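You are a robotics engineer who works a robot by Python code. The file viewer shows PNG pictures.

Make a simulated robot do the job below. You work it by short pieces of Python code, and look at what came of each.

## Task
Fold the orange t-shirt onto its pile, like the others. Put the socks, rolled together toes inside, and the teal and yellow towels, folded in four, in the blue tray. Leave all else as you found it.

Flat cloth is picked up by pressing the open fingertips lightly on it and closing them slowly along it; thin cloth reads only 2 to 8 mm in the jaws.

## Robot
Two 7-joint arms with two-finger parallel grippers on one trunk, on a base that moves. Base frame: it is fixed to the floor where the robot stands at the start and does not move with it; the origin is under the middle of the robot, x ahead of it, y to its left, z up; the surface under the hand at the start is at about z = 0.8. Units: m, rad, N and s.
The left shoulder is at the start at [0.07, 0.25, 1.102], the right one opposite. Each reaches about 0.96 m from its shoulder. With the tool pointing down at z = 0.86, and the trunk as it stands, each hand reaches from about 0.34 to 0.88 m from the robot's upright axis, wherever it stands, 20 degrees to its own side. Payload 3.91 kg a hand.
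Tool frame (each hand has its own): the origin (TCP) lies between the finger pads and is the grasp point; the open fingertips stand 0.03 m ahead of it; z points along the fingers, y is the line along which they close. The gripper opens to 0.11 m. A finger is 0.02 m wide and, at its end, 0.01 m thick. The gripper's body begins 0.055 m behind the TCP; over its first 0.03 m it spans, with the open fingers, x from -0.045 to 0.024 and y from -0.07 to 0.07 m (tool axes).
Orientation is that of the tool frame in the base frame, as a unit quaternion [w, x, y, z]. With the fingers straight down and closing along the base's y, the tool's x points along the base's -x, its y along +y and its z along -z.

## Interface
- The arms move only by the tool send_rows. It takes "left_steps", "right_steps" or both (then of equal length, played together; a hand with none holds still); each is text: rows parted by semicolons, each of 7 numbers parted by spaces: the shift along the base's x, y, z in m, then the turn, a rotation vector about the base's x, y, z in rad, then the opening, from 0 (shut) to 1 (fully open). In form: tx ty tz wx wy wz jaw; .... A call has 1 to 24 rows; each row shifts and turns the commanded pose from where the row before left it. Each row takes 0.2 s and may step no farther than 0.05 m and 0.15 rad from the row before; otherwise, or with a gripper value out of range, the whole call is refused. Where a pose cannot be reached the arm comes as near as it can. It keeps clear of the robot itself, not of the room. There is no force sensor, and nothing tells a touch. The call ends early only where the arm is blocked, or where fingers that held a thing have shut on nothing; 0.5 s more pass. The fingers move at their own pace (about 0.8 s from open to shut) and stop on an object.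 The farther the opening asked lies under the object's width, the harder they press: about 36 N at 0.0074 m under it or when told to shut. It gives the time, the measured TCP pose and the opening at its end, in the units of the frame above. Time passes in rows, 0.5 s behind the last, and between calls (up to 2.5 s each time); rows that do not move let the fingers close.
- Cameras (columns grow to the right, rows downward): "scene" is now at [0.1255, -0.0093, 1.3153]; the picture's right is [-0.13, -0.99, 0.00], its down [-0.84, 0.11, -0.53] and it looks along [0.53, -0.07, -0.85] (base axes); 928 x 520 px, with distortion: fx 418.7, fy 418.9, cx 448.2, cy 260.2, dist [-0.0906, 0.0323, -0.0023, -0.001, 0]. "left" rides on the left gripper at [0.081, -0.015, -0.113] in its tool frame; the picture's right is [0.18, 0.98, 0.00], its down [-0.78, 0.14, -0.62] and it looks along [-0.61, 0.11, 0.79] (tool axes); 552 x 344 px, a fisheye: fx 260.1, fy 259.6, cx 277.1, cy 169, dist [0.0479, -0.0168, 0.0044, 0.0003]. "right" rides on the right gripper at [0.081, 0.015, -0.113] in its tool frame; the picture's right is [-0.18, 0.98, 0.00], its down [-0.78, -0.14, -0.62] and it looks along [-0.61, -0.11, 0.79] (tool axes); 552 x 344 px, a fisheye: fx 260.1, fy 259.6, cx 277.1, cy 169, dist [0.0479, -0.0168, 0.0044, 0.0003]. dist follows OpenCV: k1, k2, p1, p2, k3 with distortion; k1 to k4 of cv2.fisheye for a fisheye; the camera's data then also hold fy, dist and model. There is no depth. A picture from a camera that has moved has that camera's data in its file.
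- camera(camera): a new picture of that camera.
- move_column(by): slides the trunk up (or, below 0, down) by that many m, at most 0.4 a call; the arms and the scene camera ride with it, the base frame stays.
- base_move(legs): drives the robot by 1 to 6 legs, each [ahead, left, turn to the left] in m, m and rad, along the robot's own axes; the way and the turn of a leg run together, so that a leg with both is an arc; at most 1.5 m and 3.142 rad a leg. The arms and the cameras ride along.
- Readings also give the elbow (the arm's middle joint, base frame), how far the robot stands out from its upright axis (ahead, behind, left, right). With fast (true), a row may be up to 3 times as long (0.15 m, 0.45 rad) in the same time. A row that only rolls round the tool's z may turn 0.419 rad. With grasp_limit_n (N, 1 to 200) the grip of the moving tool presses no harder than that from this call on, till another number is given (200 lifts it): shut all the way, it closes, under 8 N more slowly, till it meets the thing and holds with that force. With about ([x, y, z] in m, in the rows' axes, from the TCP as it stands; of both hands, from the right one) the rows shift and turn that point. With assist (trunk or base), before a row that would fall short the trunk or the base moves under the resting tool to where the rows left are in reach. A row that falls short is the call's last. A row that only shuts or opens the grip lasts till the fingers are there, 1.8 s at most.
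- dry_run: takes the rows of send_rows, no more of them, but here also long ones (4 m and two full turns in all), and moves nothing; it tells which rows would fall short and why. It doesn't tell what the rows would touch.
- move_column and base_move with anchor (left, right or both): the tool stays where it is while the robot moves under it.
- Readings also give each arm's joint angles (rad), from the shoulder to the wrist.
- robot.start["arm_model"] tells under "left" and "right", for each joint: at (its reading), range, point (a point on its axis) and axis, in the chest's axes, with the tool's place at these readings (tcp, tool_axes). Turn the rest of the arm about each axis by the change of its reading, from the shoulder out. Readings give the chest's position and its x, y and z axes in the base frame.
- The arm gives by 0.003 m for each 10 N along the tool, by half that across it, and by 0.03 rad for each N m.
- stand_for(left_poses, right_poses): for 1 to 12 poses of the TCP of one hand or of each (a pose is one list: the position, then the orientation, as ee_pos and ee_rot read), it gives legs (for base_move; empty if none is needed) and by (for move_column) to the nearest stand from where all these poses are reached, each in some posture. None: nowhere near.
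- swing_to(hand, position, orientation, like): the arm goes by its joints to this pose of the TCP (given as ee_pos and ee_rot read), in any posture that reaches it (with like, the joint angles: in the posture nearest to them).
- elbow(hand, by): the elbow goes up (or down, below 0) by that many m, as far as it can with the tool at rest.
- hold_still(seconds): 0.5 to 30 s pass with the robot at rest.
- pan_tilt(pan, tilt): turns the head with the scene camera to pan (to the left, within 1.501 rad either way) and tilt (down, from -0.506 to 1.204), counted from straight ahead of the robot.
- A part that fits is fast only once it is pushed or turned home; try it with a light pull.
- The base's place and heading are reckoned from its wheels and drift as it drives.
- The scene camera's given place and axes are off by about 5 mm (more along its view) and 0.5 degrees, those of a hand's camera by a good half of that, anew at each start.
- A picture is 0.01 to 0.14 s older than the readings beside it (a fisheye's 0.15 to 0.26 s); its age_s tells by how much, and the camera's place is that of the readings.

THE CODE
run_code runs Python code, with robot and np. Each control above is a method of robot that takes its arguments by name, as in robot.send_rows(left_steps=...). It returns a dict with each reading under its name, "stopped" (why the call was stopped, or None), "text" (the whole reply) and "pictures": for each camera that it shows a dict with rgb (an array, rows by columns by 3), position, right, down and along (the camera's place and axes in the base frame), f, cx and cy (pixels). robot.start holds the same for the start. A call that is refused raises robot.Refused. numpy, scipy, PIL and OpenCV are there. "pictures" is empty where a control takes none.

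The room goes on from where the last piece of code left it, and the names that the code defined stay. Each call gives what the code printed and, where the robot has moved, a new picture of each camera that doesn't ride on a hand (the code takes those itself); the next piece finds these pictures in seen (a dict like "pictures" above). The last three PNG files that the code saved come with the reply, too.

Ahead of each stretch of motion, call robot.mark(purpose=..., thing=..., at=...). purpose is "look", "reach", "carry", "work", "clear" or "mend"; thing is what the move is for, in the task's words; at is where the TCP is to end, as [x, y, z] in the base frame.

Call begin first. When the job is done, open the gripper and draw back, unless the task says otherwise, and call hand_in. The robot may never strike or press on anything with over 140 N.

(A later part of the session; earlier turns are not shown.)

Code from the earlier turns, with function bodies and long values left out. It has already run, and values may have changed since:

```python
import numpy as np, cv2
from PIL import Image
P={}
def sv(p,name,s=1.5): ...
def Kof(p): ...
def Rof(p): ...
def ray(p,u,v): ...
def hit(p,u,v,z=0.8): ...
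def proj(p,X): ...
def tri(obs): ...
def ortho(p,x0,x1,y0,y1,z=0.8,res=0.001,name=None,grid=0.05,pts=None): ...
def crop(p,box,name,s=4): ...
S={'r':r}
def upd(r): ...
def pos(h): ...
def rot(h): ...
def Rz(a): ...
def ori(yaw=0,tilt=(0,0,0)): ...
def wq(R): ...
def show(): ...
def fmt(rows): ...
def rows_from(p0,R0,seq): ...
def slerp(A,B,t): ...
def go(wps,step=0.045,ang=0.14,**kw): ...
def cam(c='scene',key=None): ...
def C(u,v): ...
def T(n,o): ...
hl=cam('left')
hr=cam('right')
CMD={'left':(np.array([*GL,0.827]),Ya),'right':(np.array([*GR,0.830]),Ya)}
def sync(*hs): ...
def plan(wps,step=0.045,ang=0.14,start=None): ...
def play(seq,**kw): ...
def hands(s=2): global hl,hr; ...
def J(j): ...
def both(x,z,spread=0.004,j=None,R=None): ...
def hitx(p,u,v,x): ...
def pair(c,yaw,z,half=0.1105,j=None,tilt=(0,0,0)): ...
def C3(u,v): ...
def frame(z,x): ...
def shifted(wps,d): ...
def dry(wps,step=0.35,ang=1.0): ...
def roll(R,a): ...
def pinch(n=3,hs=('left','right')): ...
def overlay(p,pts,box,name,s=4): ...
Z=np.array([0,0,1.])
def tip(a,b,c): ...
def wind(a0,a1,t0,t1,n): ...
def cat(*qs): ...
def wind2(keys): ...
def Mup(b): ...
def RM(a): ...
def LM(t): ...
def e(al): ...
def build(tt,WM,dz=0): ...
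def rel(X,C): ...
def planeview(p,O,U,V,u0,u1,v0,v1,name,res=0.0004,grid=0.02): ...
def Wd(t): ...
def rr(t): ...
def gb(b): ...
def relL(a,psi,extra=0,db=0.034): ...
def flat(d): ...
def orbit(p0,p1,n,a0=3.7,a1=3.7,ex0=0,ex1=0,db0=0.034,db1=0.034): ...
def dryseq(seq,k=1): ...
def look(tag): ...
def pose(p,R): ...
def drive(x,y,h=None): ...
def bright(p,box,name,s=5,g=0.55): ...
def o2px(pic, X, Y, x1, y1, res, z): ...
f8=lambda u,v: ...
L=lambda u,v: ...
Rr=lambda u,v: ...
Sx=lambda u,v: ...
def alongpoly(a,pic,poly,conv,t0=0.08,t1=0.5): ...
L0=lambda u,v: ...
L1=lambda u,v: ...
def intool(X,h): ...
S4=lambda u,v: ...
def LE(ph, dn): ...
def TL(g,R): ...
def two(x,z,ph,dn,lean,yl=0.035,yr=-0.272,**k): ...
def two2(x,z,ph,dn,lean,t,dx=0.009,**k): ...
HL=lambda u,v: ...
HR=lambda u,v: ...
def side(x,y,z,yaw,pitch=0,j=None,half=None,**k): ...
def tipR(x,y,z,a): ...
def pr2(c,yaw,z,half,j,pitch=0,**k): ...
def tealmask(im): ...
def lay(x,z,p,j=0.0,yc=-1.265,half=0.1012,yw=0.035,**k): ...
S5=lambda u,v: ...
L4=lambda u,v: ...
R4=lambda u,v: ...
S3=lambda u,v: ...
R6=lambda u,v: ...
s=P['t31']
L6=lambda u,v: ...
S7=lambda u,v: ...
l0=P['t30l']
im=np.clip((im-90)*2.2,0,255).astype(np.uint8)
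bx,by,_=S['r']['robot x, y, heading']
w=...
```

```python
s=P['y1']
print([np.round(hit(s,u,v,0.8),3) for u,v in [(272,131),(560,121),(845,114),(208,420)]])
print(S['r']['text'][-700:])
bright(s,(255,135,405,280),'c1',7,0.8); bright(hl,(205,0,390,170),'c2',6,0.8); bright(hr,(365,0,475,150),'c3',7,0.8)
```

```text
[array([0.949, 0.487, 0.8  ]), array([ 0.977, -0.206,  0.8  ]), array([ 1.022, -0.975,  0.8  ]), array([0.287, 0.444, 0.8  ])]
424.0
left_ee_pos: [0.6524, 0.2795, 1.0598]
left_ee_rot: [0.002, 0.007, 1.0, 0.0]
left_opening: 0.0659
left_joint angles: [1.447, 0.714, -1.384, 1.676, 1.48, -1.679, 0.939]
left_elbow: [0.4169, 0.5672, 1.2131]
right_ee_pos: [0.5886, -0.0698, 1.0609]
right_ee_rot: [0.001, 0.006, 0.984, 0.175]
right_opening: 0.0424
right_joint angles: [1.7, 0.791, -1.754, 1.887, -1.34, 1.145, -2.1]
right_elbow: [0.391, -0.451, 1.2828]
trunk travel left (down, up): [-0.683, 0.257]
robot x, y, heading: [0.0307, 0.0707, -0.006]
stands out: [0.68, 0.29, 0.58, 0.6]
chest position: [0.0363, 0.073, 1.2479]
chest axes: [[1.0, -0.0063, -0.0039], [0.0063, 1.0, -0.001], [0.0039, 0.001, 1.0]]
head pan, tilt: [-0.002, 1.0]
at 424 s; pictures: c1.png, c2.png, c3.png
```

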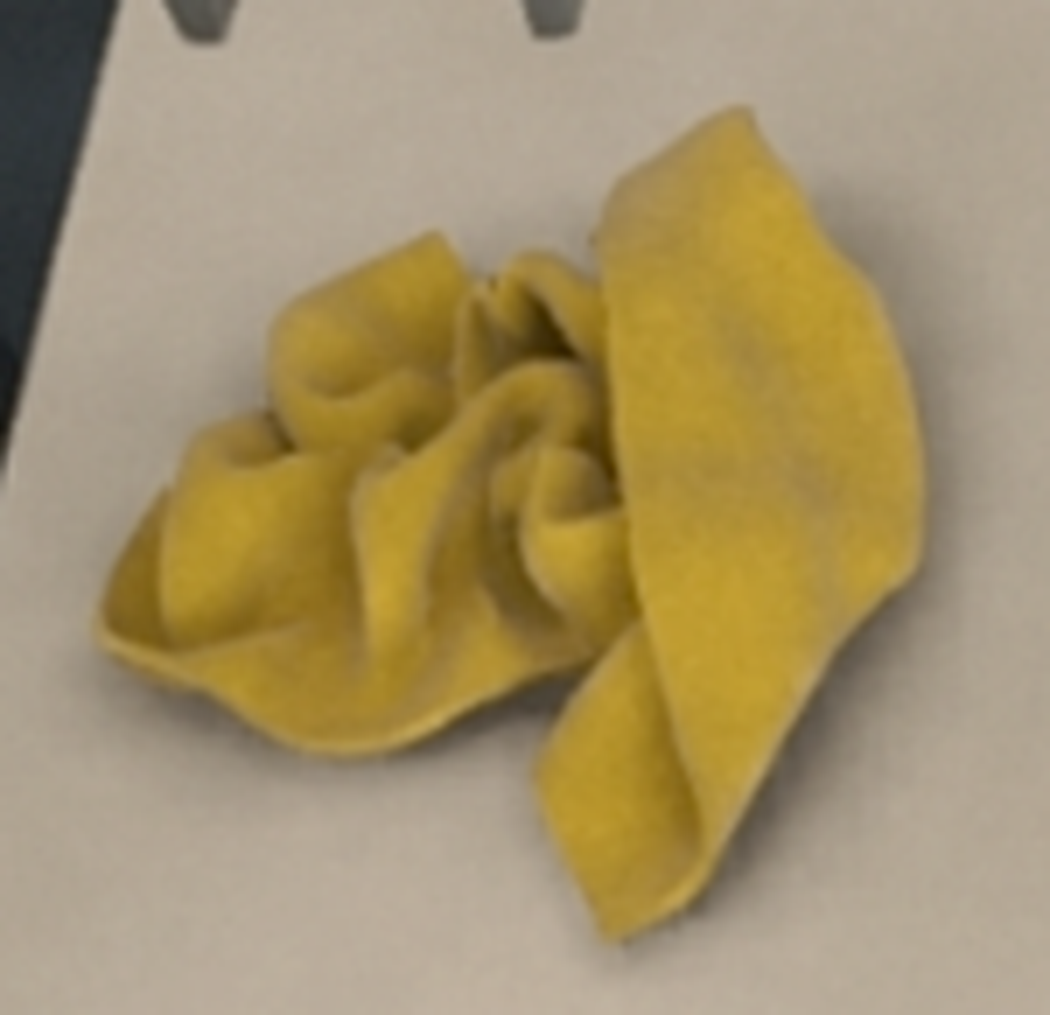

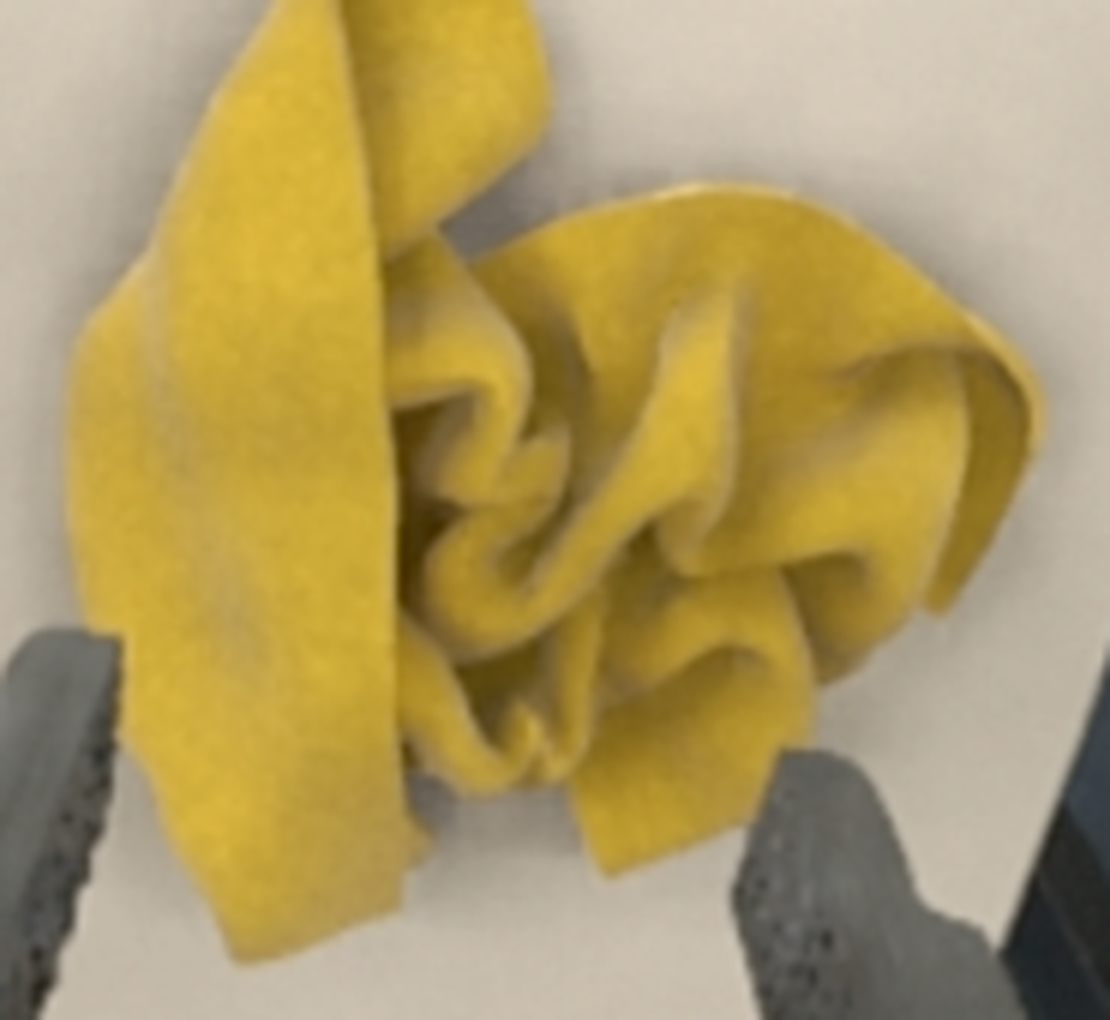

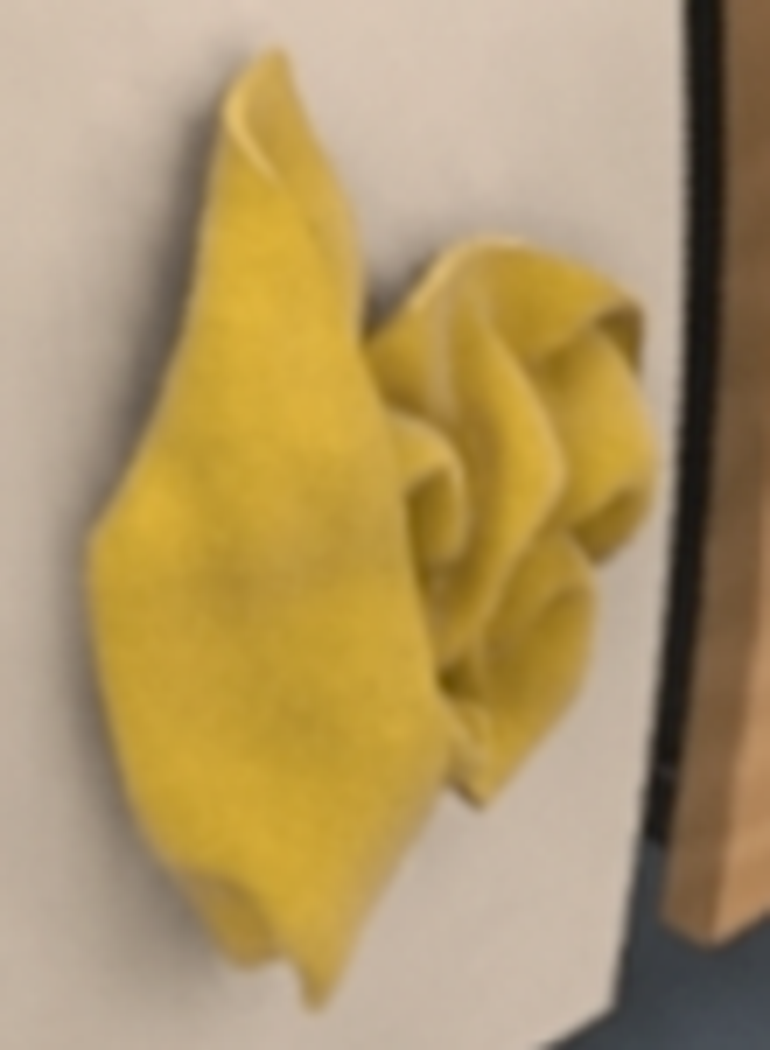

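```python
s=P['y1']; SY=lambda u,v:(s,255+u/7,135+v/7); LY=lambda u,v:(P['y1l'],205+u/6,v/6); RY=lambda u,v:(P['y1r'],365+u/7,v/7)
T('N',[SY(610,940),RY(277,47)])
T('F',[SY(745,105),LY(240,965),RY(315,1010)])
T('F2',[SY(610,195),LY(400,908)])
T('G',[SY(437,235),LY(610,877),RY(484,806)])
T('H',[SY(165,490),LY(940,615)])
T('Hbend',[SY(100,620),LY(1040,410),RY(642,310)])
T('belly',[SY(340,752),LY(720,187),RY(500,240)])
T('knee',[SY(535,780),LY(550,100)])
T('under',[SY(640,625),LY(385,255)])
T('right bulge',[SY(918,570),LY(80,335),RY(92,545)])
T('curl',[SY(700,880),RY(228,115)])
poly=[(700,850),(665,700),(635,560),(615,400),(603,250),(610,195)]
print([alongpoly(LY(u,v),s,poly,SY,0.2,0.6)[0] for u,v in [(340,10),(375,200),(392,450),(393,650),(400,850)]])
```

```text
N [0.5515 0.261  0.819 ] [0.0016 0.0016]
F [0.8147 0.2512 0.8559] [0.0048 0.0056 0.0022]
F2 [0.8058 0.2931 0.8293] [0.0022 0.0022]
G [0.7825 0.3422 0.8378] [0.0038 0.0044 0.0015]
H [0.6981 0.4099 0.8238] [0.0027 0.0027]
Hbend [0.6393 0.4119 0.8333] [0.0045 0.0039 0.0048]
belly [0.6066 0.3358 0.8294] [0.0041 0.0036 0.0026]
knee [0.5998 0.2911 0.8171] [0.0041 0.0041]
under [0.6367 0.2625 0.8361] [0.0034 0.0034]
right bulge [0.6706 0.1945 0.8169] [0.0054 0.0062 0.0032]
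curl [0.5667 0.2384 0.8237] [0.0016 0.0016]
[array([0.5868, 0.2471, 0.8016]), array([0.6351, 0.2608, 0.7629]), array([0.6894, 0.2745, 0.8006]), array([0.7335, 0.282 , 0.8216]), array([0.7884, 0.2923, 0.8254])]
at 424 s; pictures: none, as the robot has not moved
```

```python
t=0.95; hd=np.array([0.53,-0.85,0]); ed=np.array([0.85,0.53,0])
RN=frame(hd*np.sin(t)-Z*np.cos(t),-ed); M=RN.as_matrix(); print(np.round(M,2))
Nc=np.array([0.5515,0.261,0.819]); wN=0.04
def tcpN(tip,w_=wN): return np.array(tip)-0.03*M[:,2]-w_/2*M[:,1]   # tip = inner corner of the lower finger
E0=Nc+0.016*ed
pre=tcpN(E0-0.03*hd+[0,0,0.02])
w=[{'left':(pre-0.03*hd+0.04*Z,RN,wN/0.11),'right':([0.56,-0.05,1.08],ori(-0.6,(0.5,0,0)),0.4)},{'left':(pre,RN,wN/0.11),'right':([0.56,-0.05,1.09],ori(-0.7,(0.55,0,0)),0.4),'step':0.03}]
print(pre); dry(w+[{'left':(tcpN([*(E0+0.018*hd)[:2],0.811]),RN,None),'right':(None,None,None)}])
```

```text
[[-0.85 -0.31  0.43]
 [-0.53  0.49 -0.69]
 [ 0.   -0.81 -0.58]]
[0.54242969 0.30583804 0.87270854]
5 rows: every row is in reach
at 424 s; pictures: scene
```

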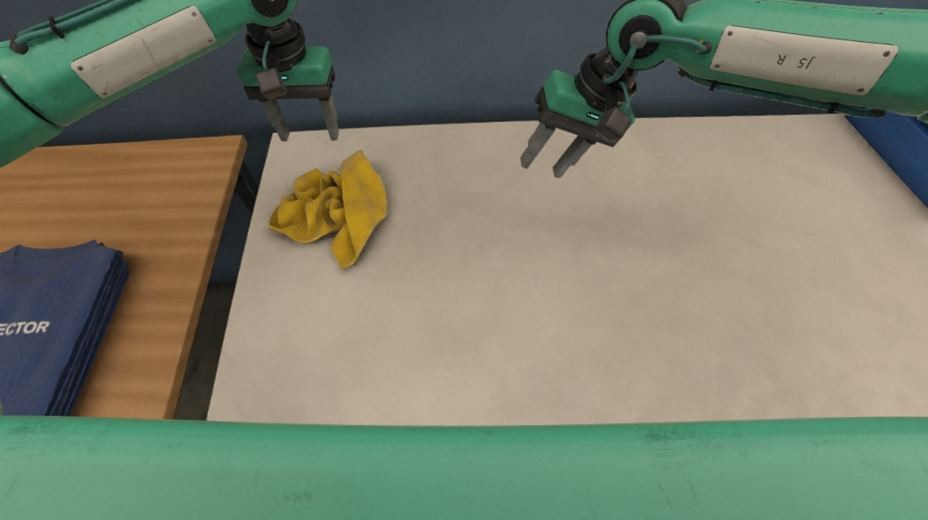

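```python
robot.mark(purpose='reach',thing='yellow towel',at=list(pre))
go([{'left':(pre-0.03*hd+0.06*Z,RN,wN/0.11)}]); print(S['r']['left_elbow']); P['y2l']=cam('left')
go([{'left':(pre,RN,wN/0.11),'step':0.03}]); show()
P['y3']=cam('scene'); hands(); P['y3l']=hl; P['y3r']=hr; bright(hl,(150,20,420,220),'c1',5,0.8); bright(P['y3'],(270,180,420,310),'c3',7,0.8)
```

```text
left rows 8 at [0.5277 0.3301 0.9331] err [ 0.0012 -0.0012  0.0004] rot err 0.002 open 0.0398
[0.1891, 0.7032, 1.1649]
left rows 3 at [0.5428 0.3035 0.8728] err [ 0.0004 -0.0023  0.0001] rot err 0.003 open 0.0398
left [0.5428 0.3035 0.8728] z [ 0.43  -0.692 -0.58 ] y [-0.308  0.491 -0.815] open 0.0398 q [0.705, 1.18, -1.3, 1.979, 1.504, -0.297, 1.042] elb [0.2199, 0.683, 1.123]
right [ 0.5885 -0.0705  1.0605] z [ 0.004  0.345 -0.939] y [0.011 0.939 0.345] open 0.0424 q [1.696, 0.789, -1.754, 1.883, -1.34, 1.143, -2.101] elb [0.392, -0.4509, 1.283]
base [0.0307, 0.0704, -0.006] chest [0.0354, 0.0718, 1.2489] t 427.8 stopped None
at 428 s; pictures: scene, hands.png, c1.png, c3.png
```

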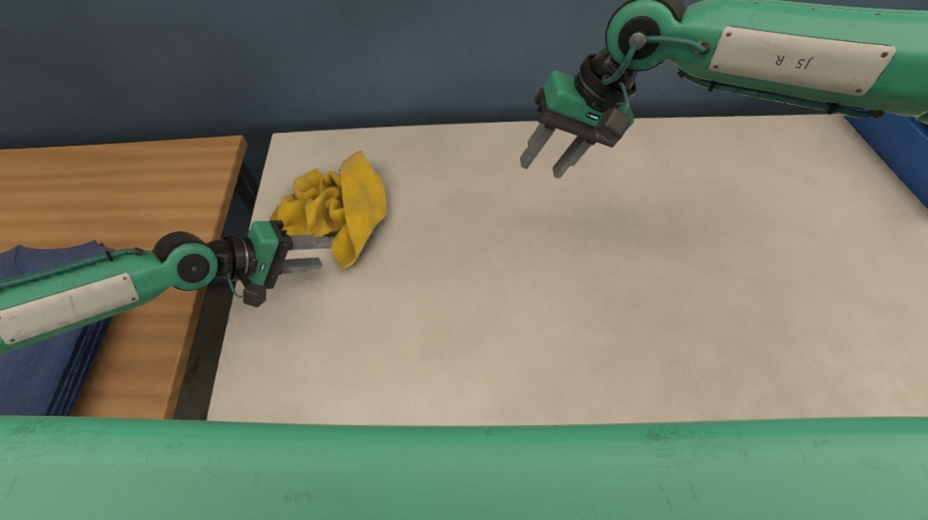

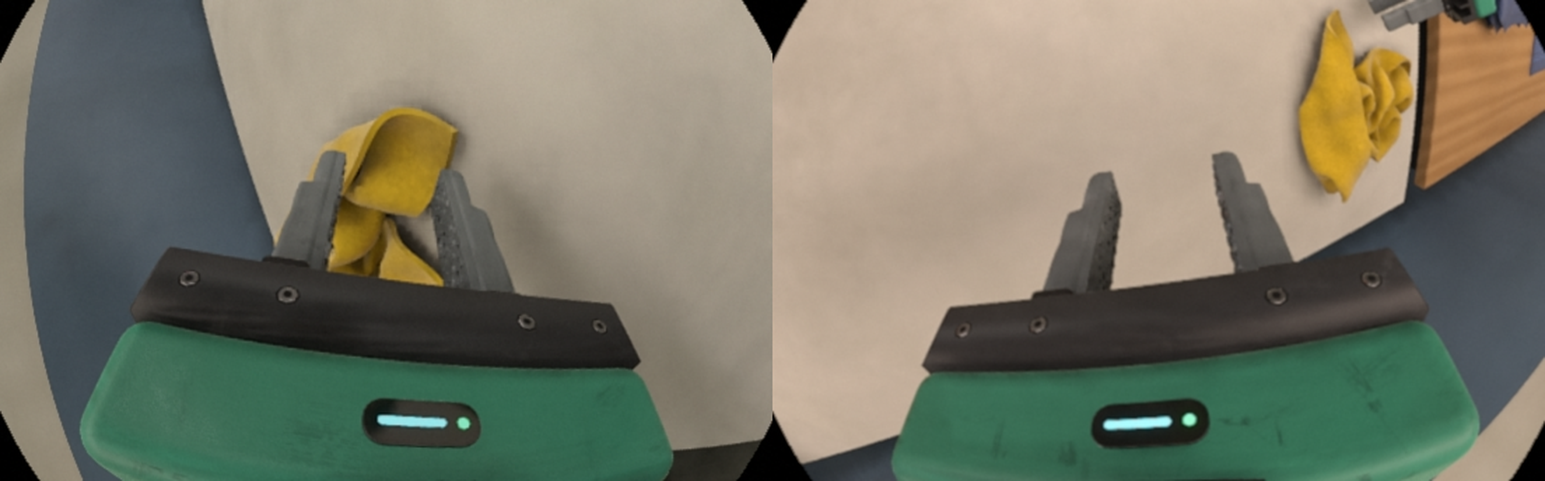

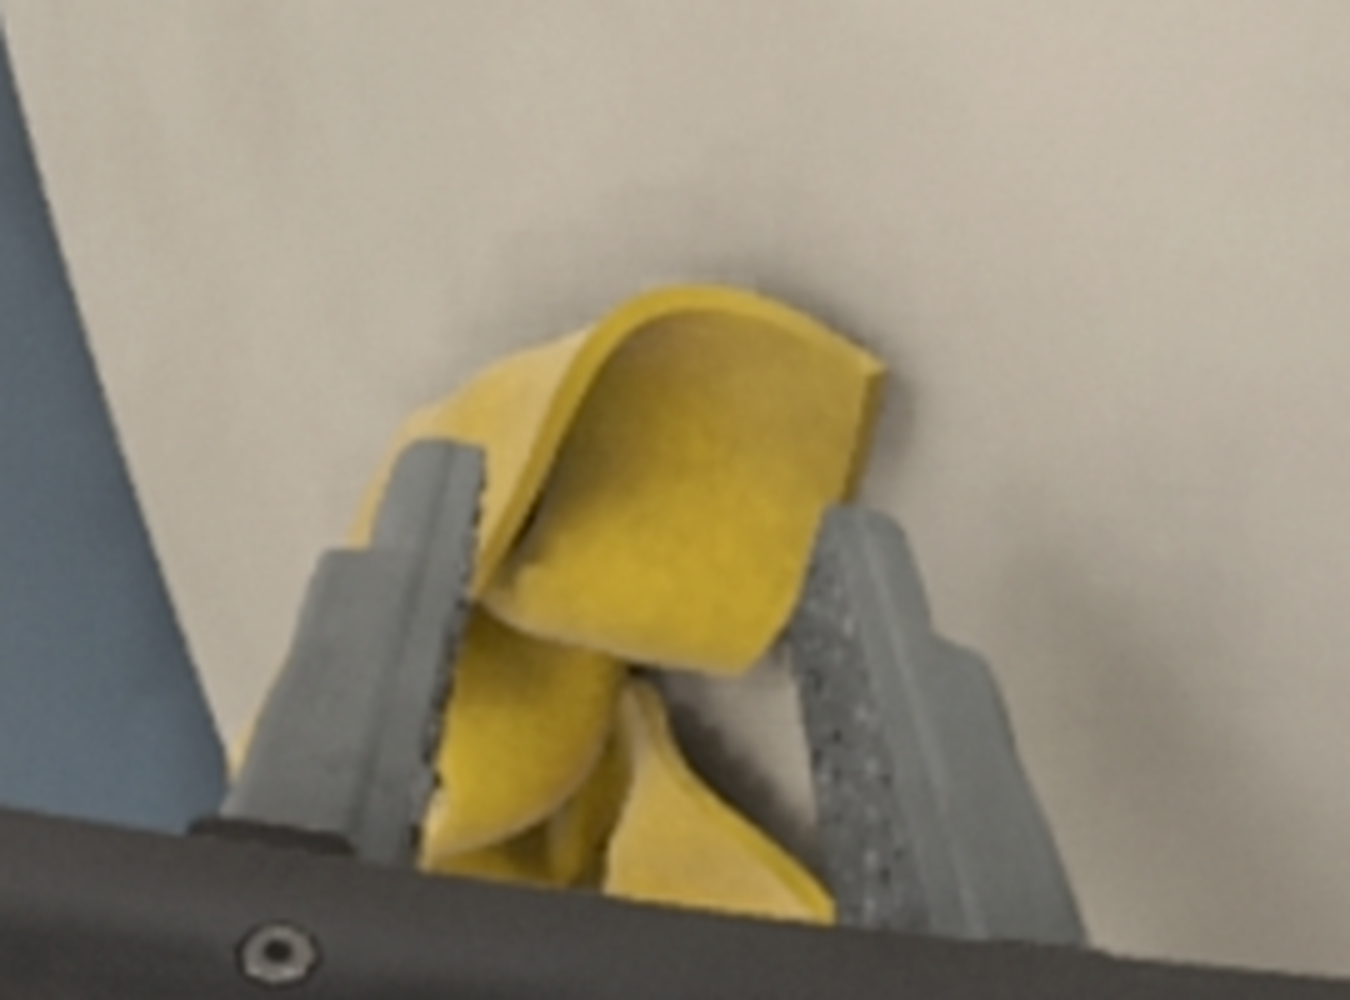

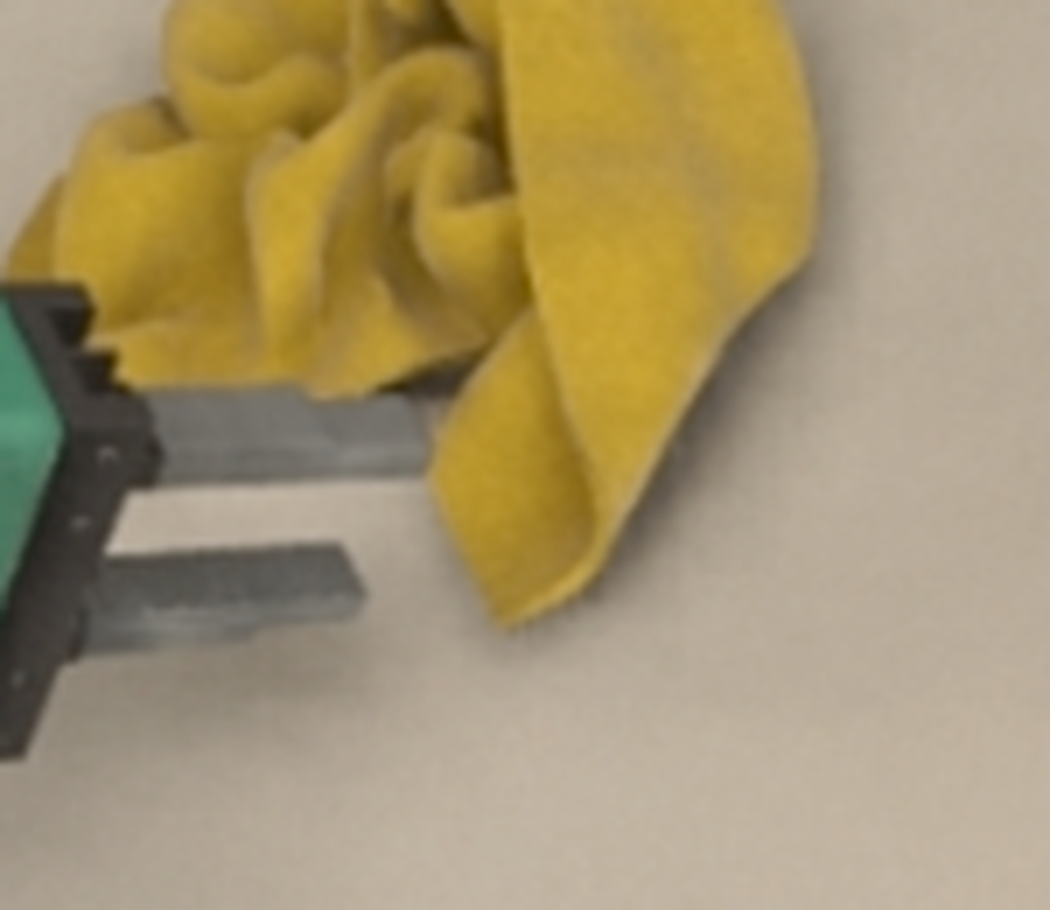

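```python
s=P['y3']; SY3=lambda u,v:(s,270+u/7,180+v/7); L5=lambda u,v:(hl,150+u/5,20+v/5)
T('N top',[L5(868,372),SY3(505,622)]); T('N3',[L5(876,370),SY3(505,626),RY(277,47)])
T('knee',[L5(740,672),SY3(430,475)])
T('curl',[L5(650,300),SY3(595,560)])
l2=P['y2l']; bright(l2,(150,20,420,220),'c1',5,0.8)
for z in (0.80,0.805,0.81,0.815,0.82): print(z,np.round(hit(*L5(884,372),z),4),np.round(hit(*SY3(505,628),z),4))
```

```text
N top [0.5541 0.2618 0.8064] [0.0041 0.0041]
N3 [0.5509 0.2638 0.8121] [0.0063 0.0037 0.0047]
knee [0.6027 0.2884 0.81  ] [0.0007 0.0007]
curl [0.5651 0.2364 0.8257] [0.0005 0.0005]
0.8 [0.5514 0.2608 0.8   ] [0.5608 0.265  0.8   ]
0.805 [0.5474 0.2632 0.805 ] [0.5577 0.2636 0.805 ]
0.81 [0.5434 0.2656 0.81  ] [0.5547 0.2621 0.81  ]
0.815 [0.5394 0.2679 0.815 ] [0.5517 0.2606 0.815 ]
0.82 [0.5354 0.2703 0.82  ] [0.5486 0.2592 0.82  ]
at 428 s; pictures: c1.png
```

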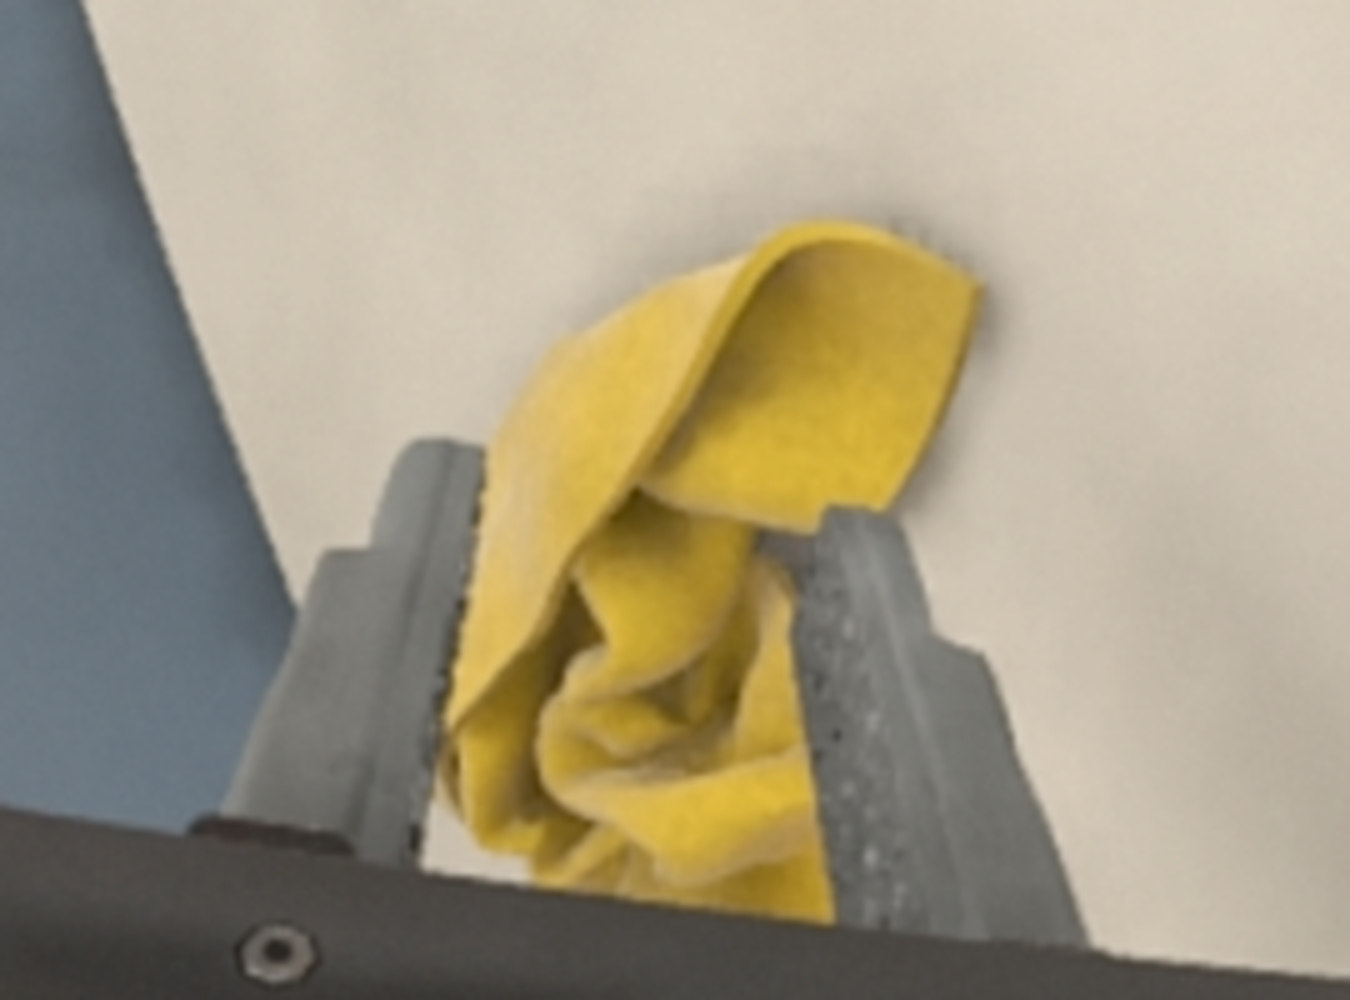

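```python
poly=[(505,624),(560,594),(590,565),(602,525),(592,470),(566,410),(540,310),(522,200)]
for u,v in [(876,370),(800,325),(720,298),(650,305),(600,350),(560,420),(520,510),(485,585)]:
    a=alongpoly(L5(u,v),s,poly,SY3,0.1,0.35); b=alongpoly(L5(u,v),P['y1r'],[(277,47),(245,80),(230,115),(245,150),(275,180),(320,240),(360,340)],RY,0.1,0.35); print((u,v),a,b)
```

```text
(876, 370) (array([0.5504, 0.261 , 0.8028]), np.float64(4.8)) (array([0.5451, 0.2641, 0.8093]), np.float64(5.9))
(800, 325) (array([0.5432, 0.2569, 0.8217]), np.float64(2.7)) (array([0.5454, 0.2554, 0.8193]), np.float64(5.0))
(720, 298) (array([0.5407, 0.2535, 0.8362]), np.float64(0.0)) (array([0.5476, 0.2486, 0.8291]), np.float64(2.7))
(650, 305) (array([0.5643, 0.2374, 0.8262]), np.float64(0.1)) (array([0.5614, 0.2395, 0.8289]), np.float64(0.0))
(600, 350) (array([0.5781, 0.2361, 0.8277]), np.float64(0.1)) (array([0.5748, 0.2382, 0.8305]), np.float64(0.1))
(560, 420) (array([0.5925, 0.2401, 0.8302]), np.float64(0.1)) (array([0.5846, 0.2445, 0.836 ]), np.float64(0.1))
(520, 510) (array([0.6086, 0.2478, 0.8341]), np.float64(0.2)) (array([0.5977, 0.2529, 0.8412]), np.float64(0.1))
(485, 585) (array([0.6259, 0.2534, 0.8363]), np.float64(0.1)) (array([0.6127, 0.2587, 0.8439]), np.float64(0.0))
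at 428 s; pictures: none, as the robot has not moved
```

```python
aR=-0.28; hR=np.array([np.cos(aR),np.sin(aR),0]); tp=0.65
RW=frame(hR*np.sin(tp)-Z*np.cos(tp),hR*np.cos(tp)+Z*np.sin(tp)); MW=RW.as_matrix(); print(np.round(MW,2))
tipW=np.array([0.574,0.2365,0.818]); TW=tipW-0.03*MW[:,2]
RLw=frame(np.array([0.1,-0.8,-0.6]),np.array([-1,0,0]))
r0=CMD['right'][1]
w=[{'left':([0.53,0.37,0.95],slerp(RN,RLw,0.4) if False else RN,0.4),'right':([0.56,0.02,1.06],ori(-1.1,(0.25,0,0)),0.35)},
   {'left':([0.56,0.44,1.0],RLw,0.4),'right':([0.54,0.13,1.0],ori(-2.3,(0.1,-0.3,0)),0.3)},
   {'left':([0.56,0.45,1.0],RLw,0.4),'right':(TW-0.06*MW[:,2],RW,0.27)}]
dry(w+[{'left':(None,None,None),'right':(TW,RW,None)}])
```

```text
[[ 0.77 -0.28  0.58]
 [-0.22 -0.96 -0.17]
 [ 0.61 -0.   -0.8 ]]
7 rows: every row is in reach
at 428 s; pictures: scene
```

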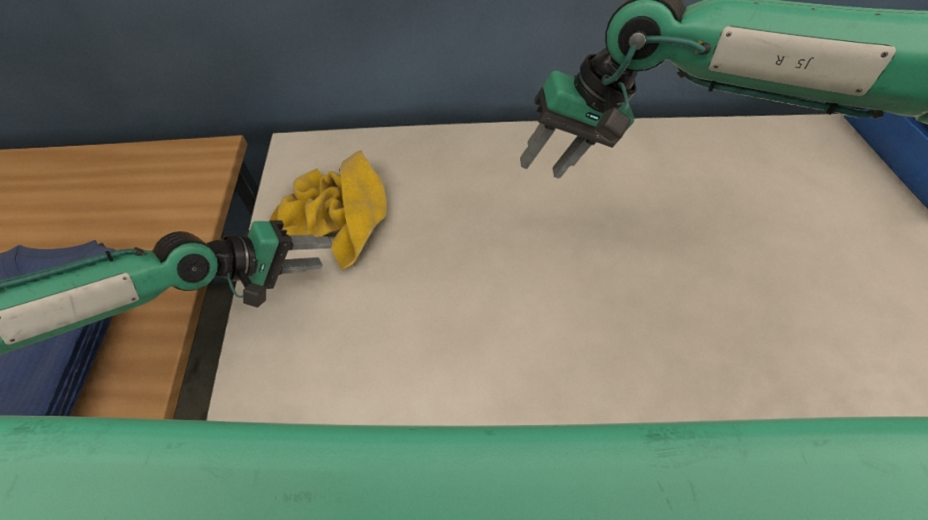

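```python
w[1]['left']=([0.56,0.42,0.99],RLw,0.4); w[2]['left']=([0.56,0.425,0.995],RLw,0.4)
w[2]['right']=(TW-0.045*MW[:,2],RW,0.27)
robot.mark(purpose='reach',thing='yellow towel',at=list(TW))
go(w); show(); P['y4']=cam('scene'); hands(); P['y4l']=hl; P['y4r']=hr; bright(hr,(150,20,420,220),'c1',5,0.8)
```

```text
left rows 26 at [0.5604 0.4243 0.9953] err [ 0.0004 -0.0007  0.0003] rot err 0.004 open 0.0429
right rows 26 at [0.5302 0.2472 0.8766] err [-0.0002 -0.0018 -0.0011] rot err 0.005 open 0.0304
left [0.5604 0.4243 0.9953] z [ 0.098 -0.794 -0.6  ] y [-0.     0.603 -0.798] open 0.0429 q [0.815, 1.318, -1.03, 1.765, 2.276, -1.042, 0.133] elb [0.197, 0.7027, 1.1751]
right [0.5302 0.2472 0.8766] z [ 0.581 -0.172 -0.796] y [-0.278 -0.961  0.005] open 0.0304 q [1.426, -0.278, -2.026, 1.477, -2.239, 1.518, 2.222] elb [0.475, -0.0539, 1.184]
base [0.0306, 0.0704, -0.006] chest [0.0353, 0.0742, 1.2473] t 434.8 stopped None
at 435 s; pictures: scene, hands.png, c1.png
```

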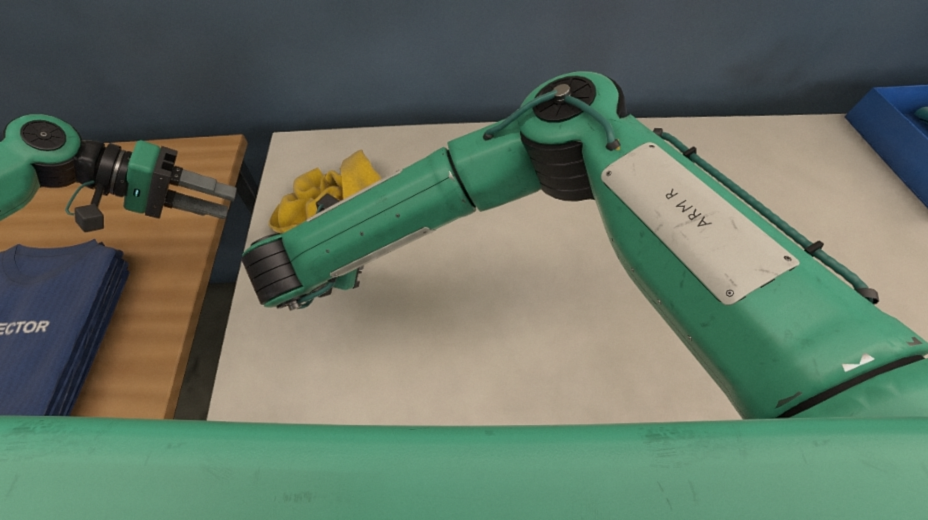

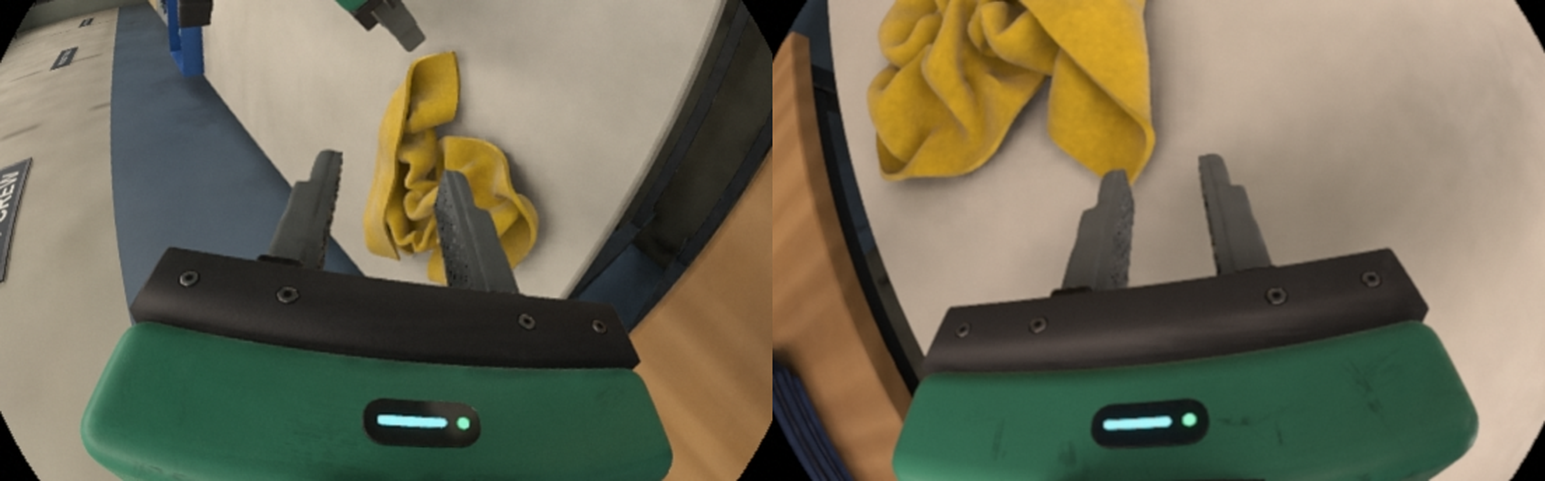

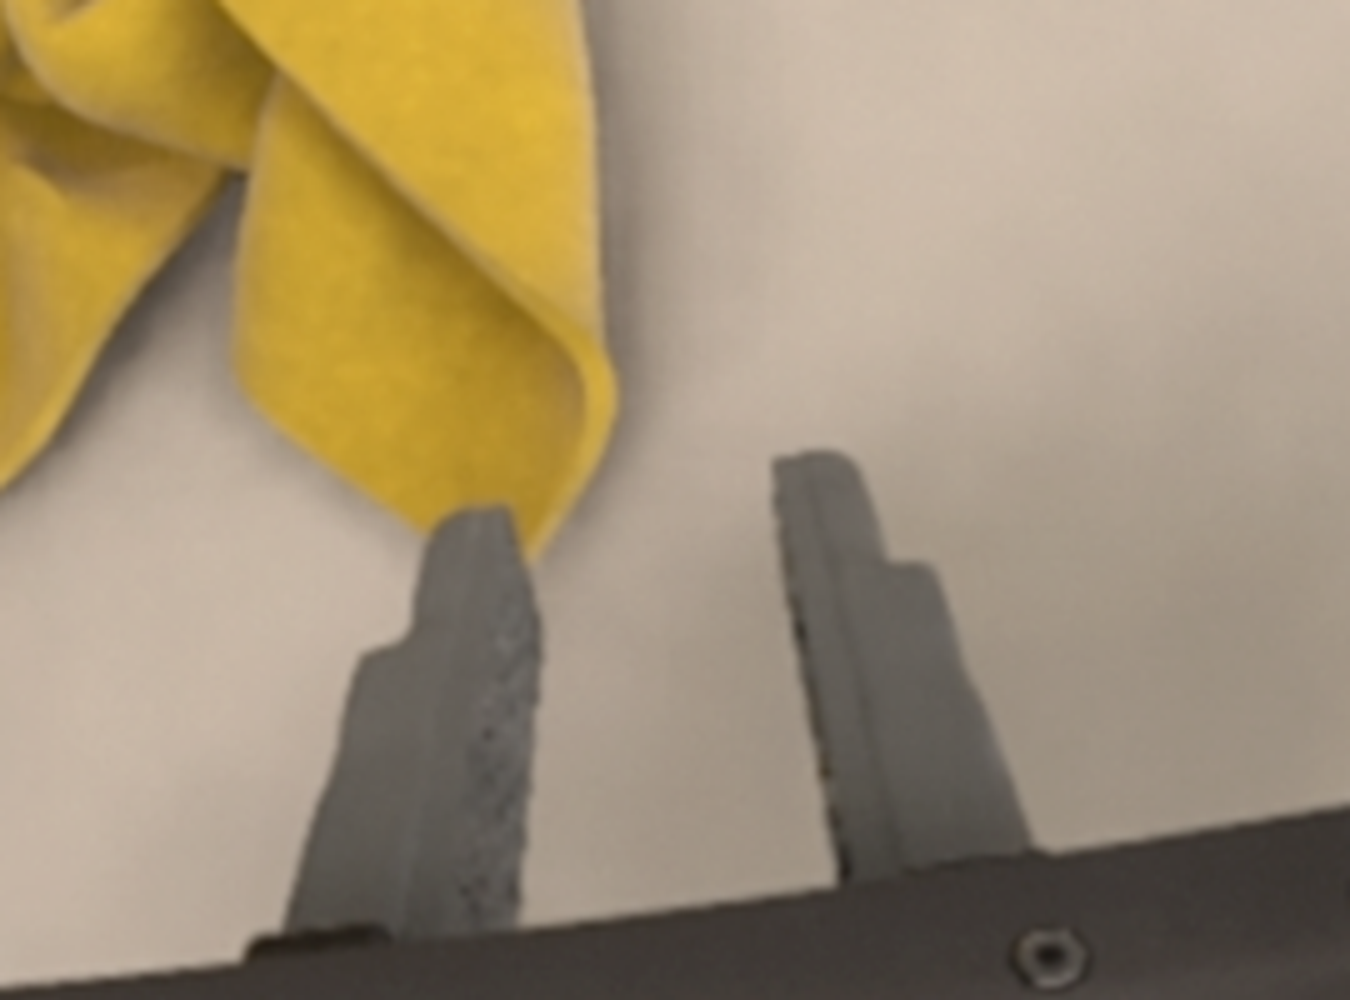

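```python
R5=lambda u,v:(hr,150+u/5,20+v/5)
for q,z in [((532,562),0.811),((575,480),0.818),((602,410),0.828),((590,360),0.832),((530,305),0.836),((460,250),0.838)]:
    X=hit(*R5(*q),z); print(q,np.round(X,4),intool(X,'right'))
X=tri([R5(600,385),L5(630,318) if False else (P['y3l'],150+630/5,20+322/5)])[0]; print(X,intool(X,'right'))
for sgn in (1,-1):
    X=pos('right')+rot('right').apply([[0.01,sgn*0.0152,0.03],[-0.01,sgn*0.0152,0.03]]); print(sgn,(proj(hr,X)-[150,20])*5)
bright(hl,(240,20,400,210),'c2',6,0.8)
```

```text
(532, 562) [0.5606 0.259  0.811 ] [-0.0191 -0.02    0.0678]
(575, 480) [0.5681 0.2468 0.818 ] [-0.0064 -0.0104  0.0687]
(602, 410) [0.5737 0.2382 0.828 ] [ 0.0058 -0.0037  0.0655]
(590, 360) [0.5803 0.2366 0.832 ] [ 0.0136 -0.004   0.0664]
(530, 305) [0.5906 0.241  0.836 ] [ 0.0229 -0.011   0.0684]
(460, 250) [0.6024 0.2468 0.838 ] [ 0.032  -0.0198  0.0727]
[0.5769471  0.2349961  0.82248776] [ 0.0057 -0.0015  0.0723]
1 [[742.02079309 468.51080224]
 [762.70949874 605.22707527]]
-1 [[498.84384989 508.36116698]
 [534.34331365 640.17046115]]
at 435 s; pictures: c2.png
```

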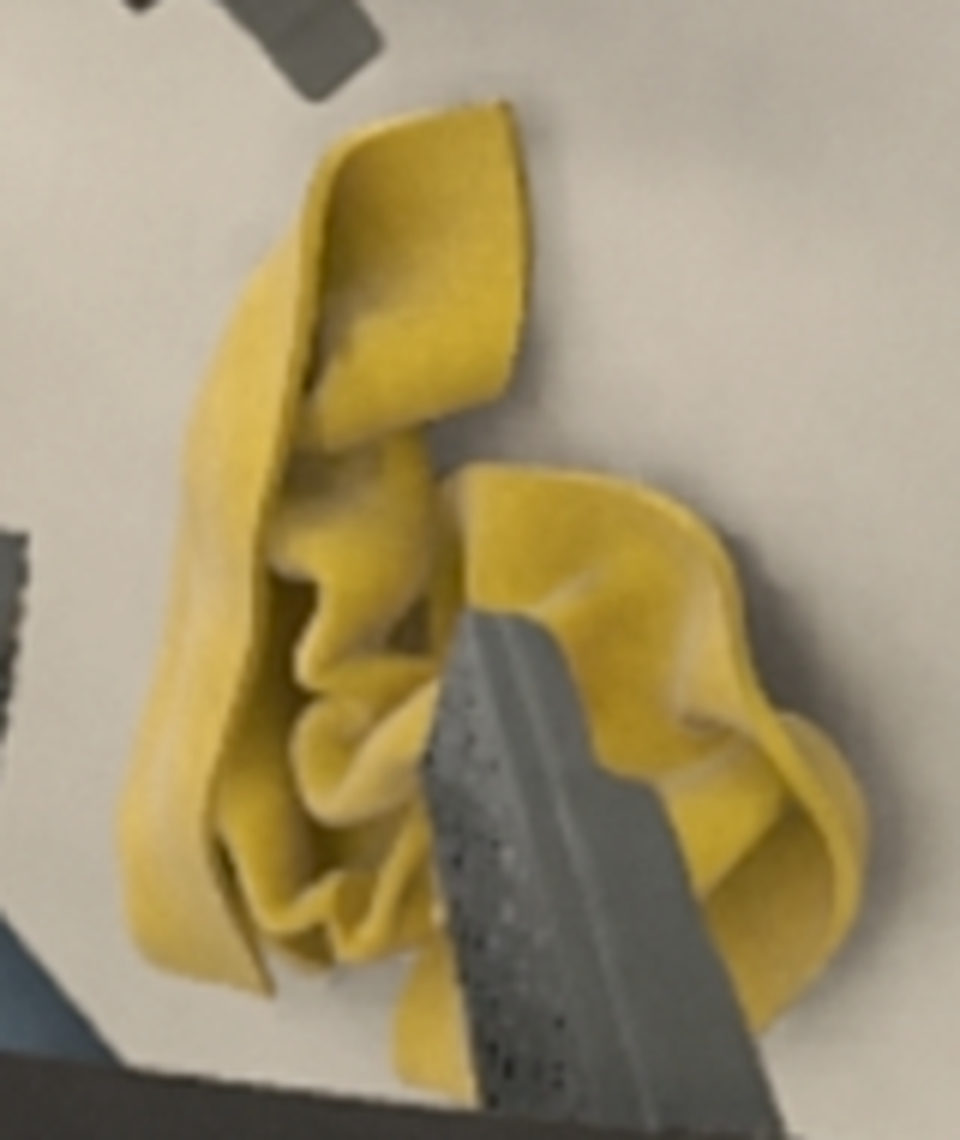

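```python
p0=CMD['right'][0]; TW=p0+0.007*MW[:,0]-0.005*MW[:,1]+0.052*MW[:,2]
go([{'right':(TW-0.03*MW[:,2],RW,None),'n':1},{'right':(TW,RW,None),'n':3}])
hands(); bright(hr,(150,20,420,220),'c1',5,0.8); bright(hl,(250,0,380,110),'c2',8,0.8)
```

```text
right rows 4 at [0.5675 0.2419 0.8389] err [ 0.0001 -0.0017 -0.0016] rot err 0.006 open 0.0304
at 436 s; pictures: scene, hands.png, c1.png, c2.png
```

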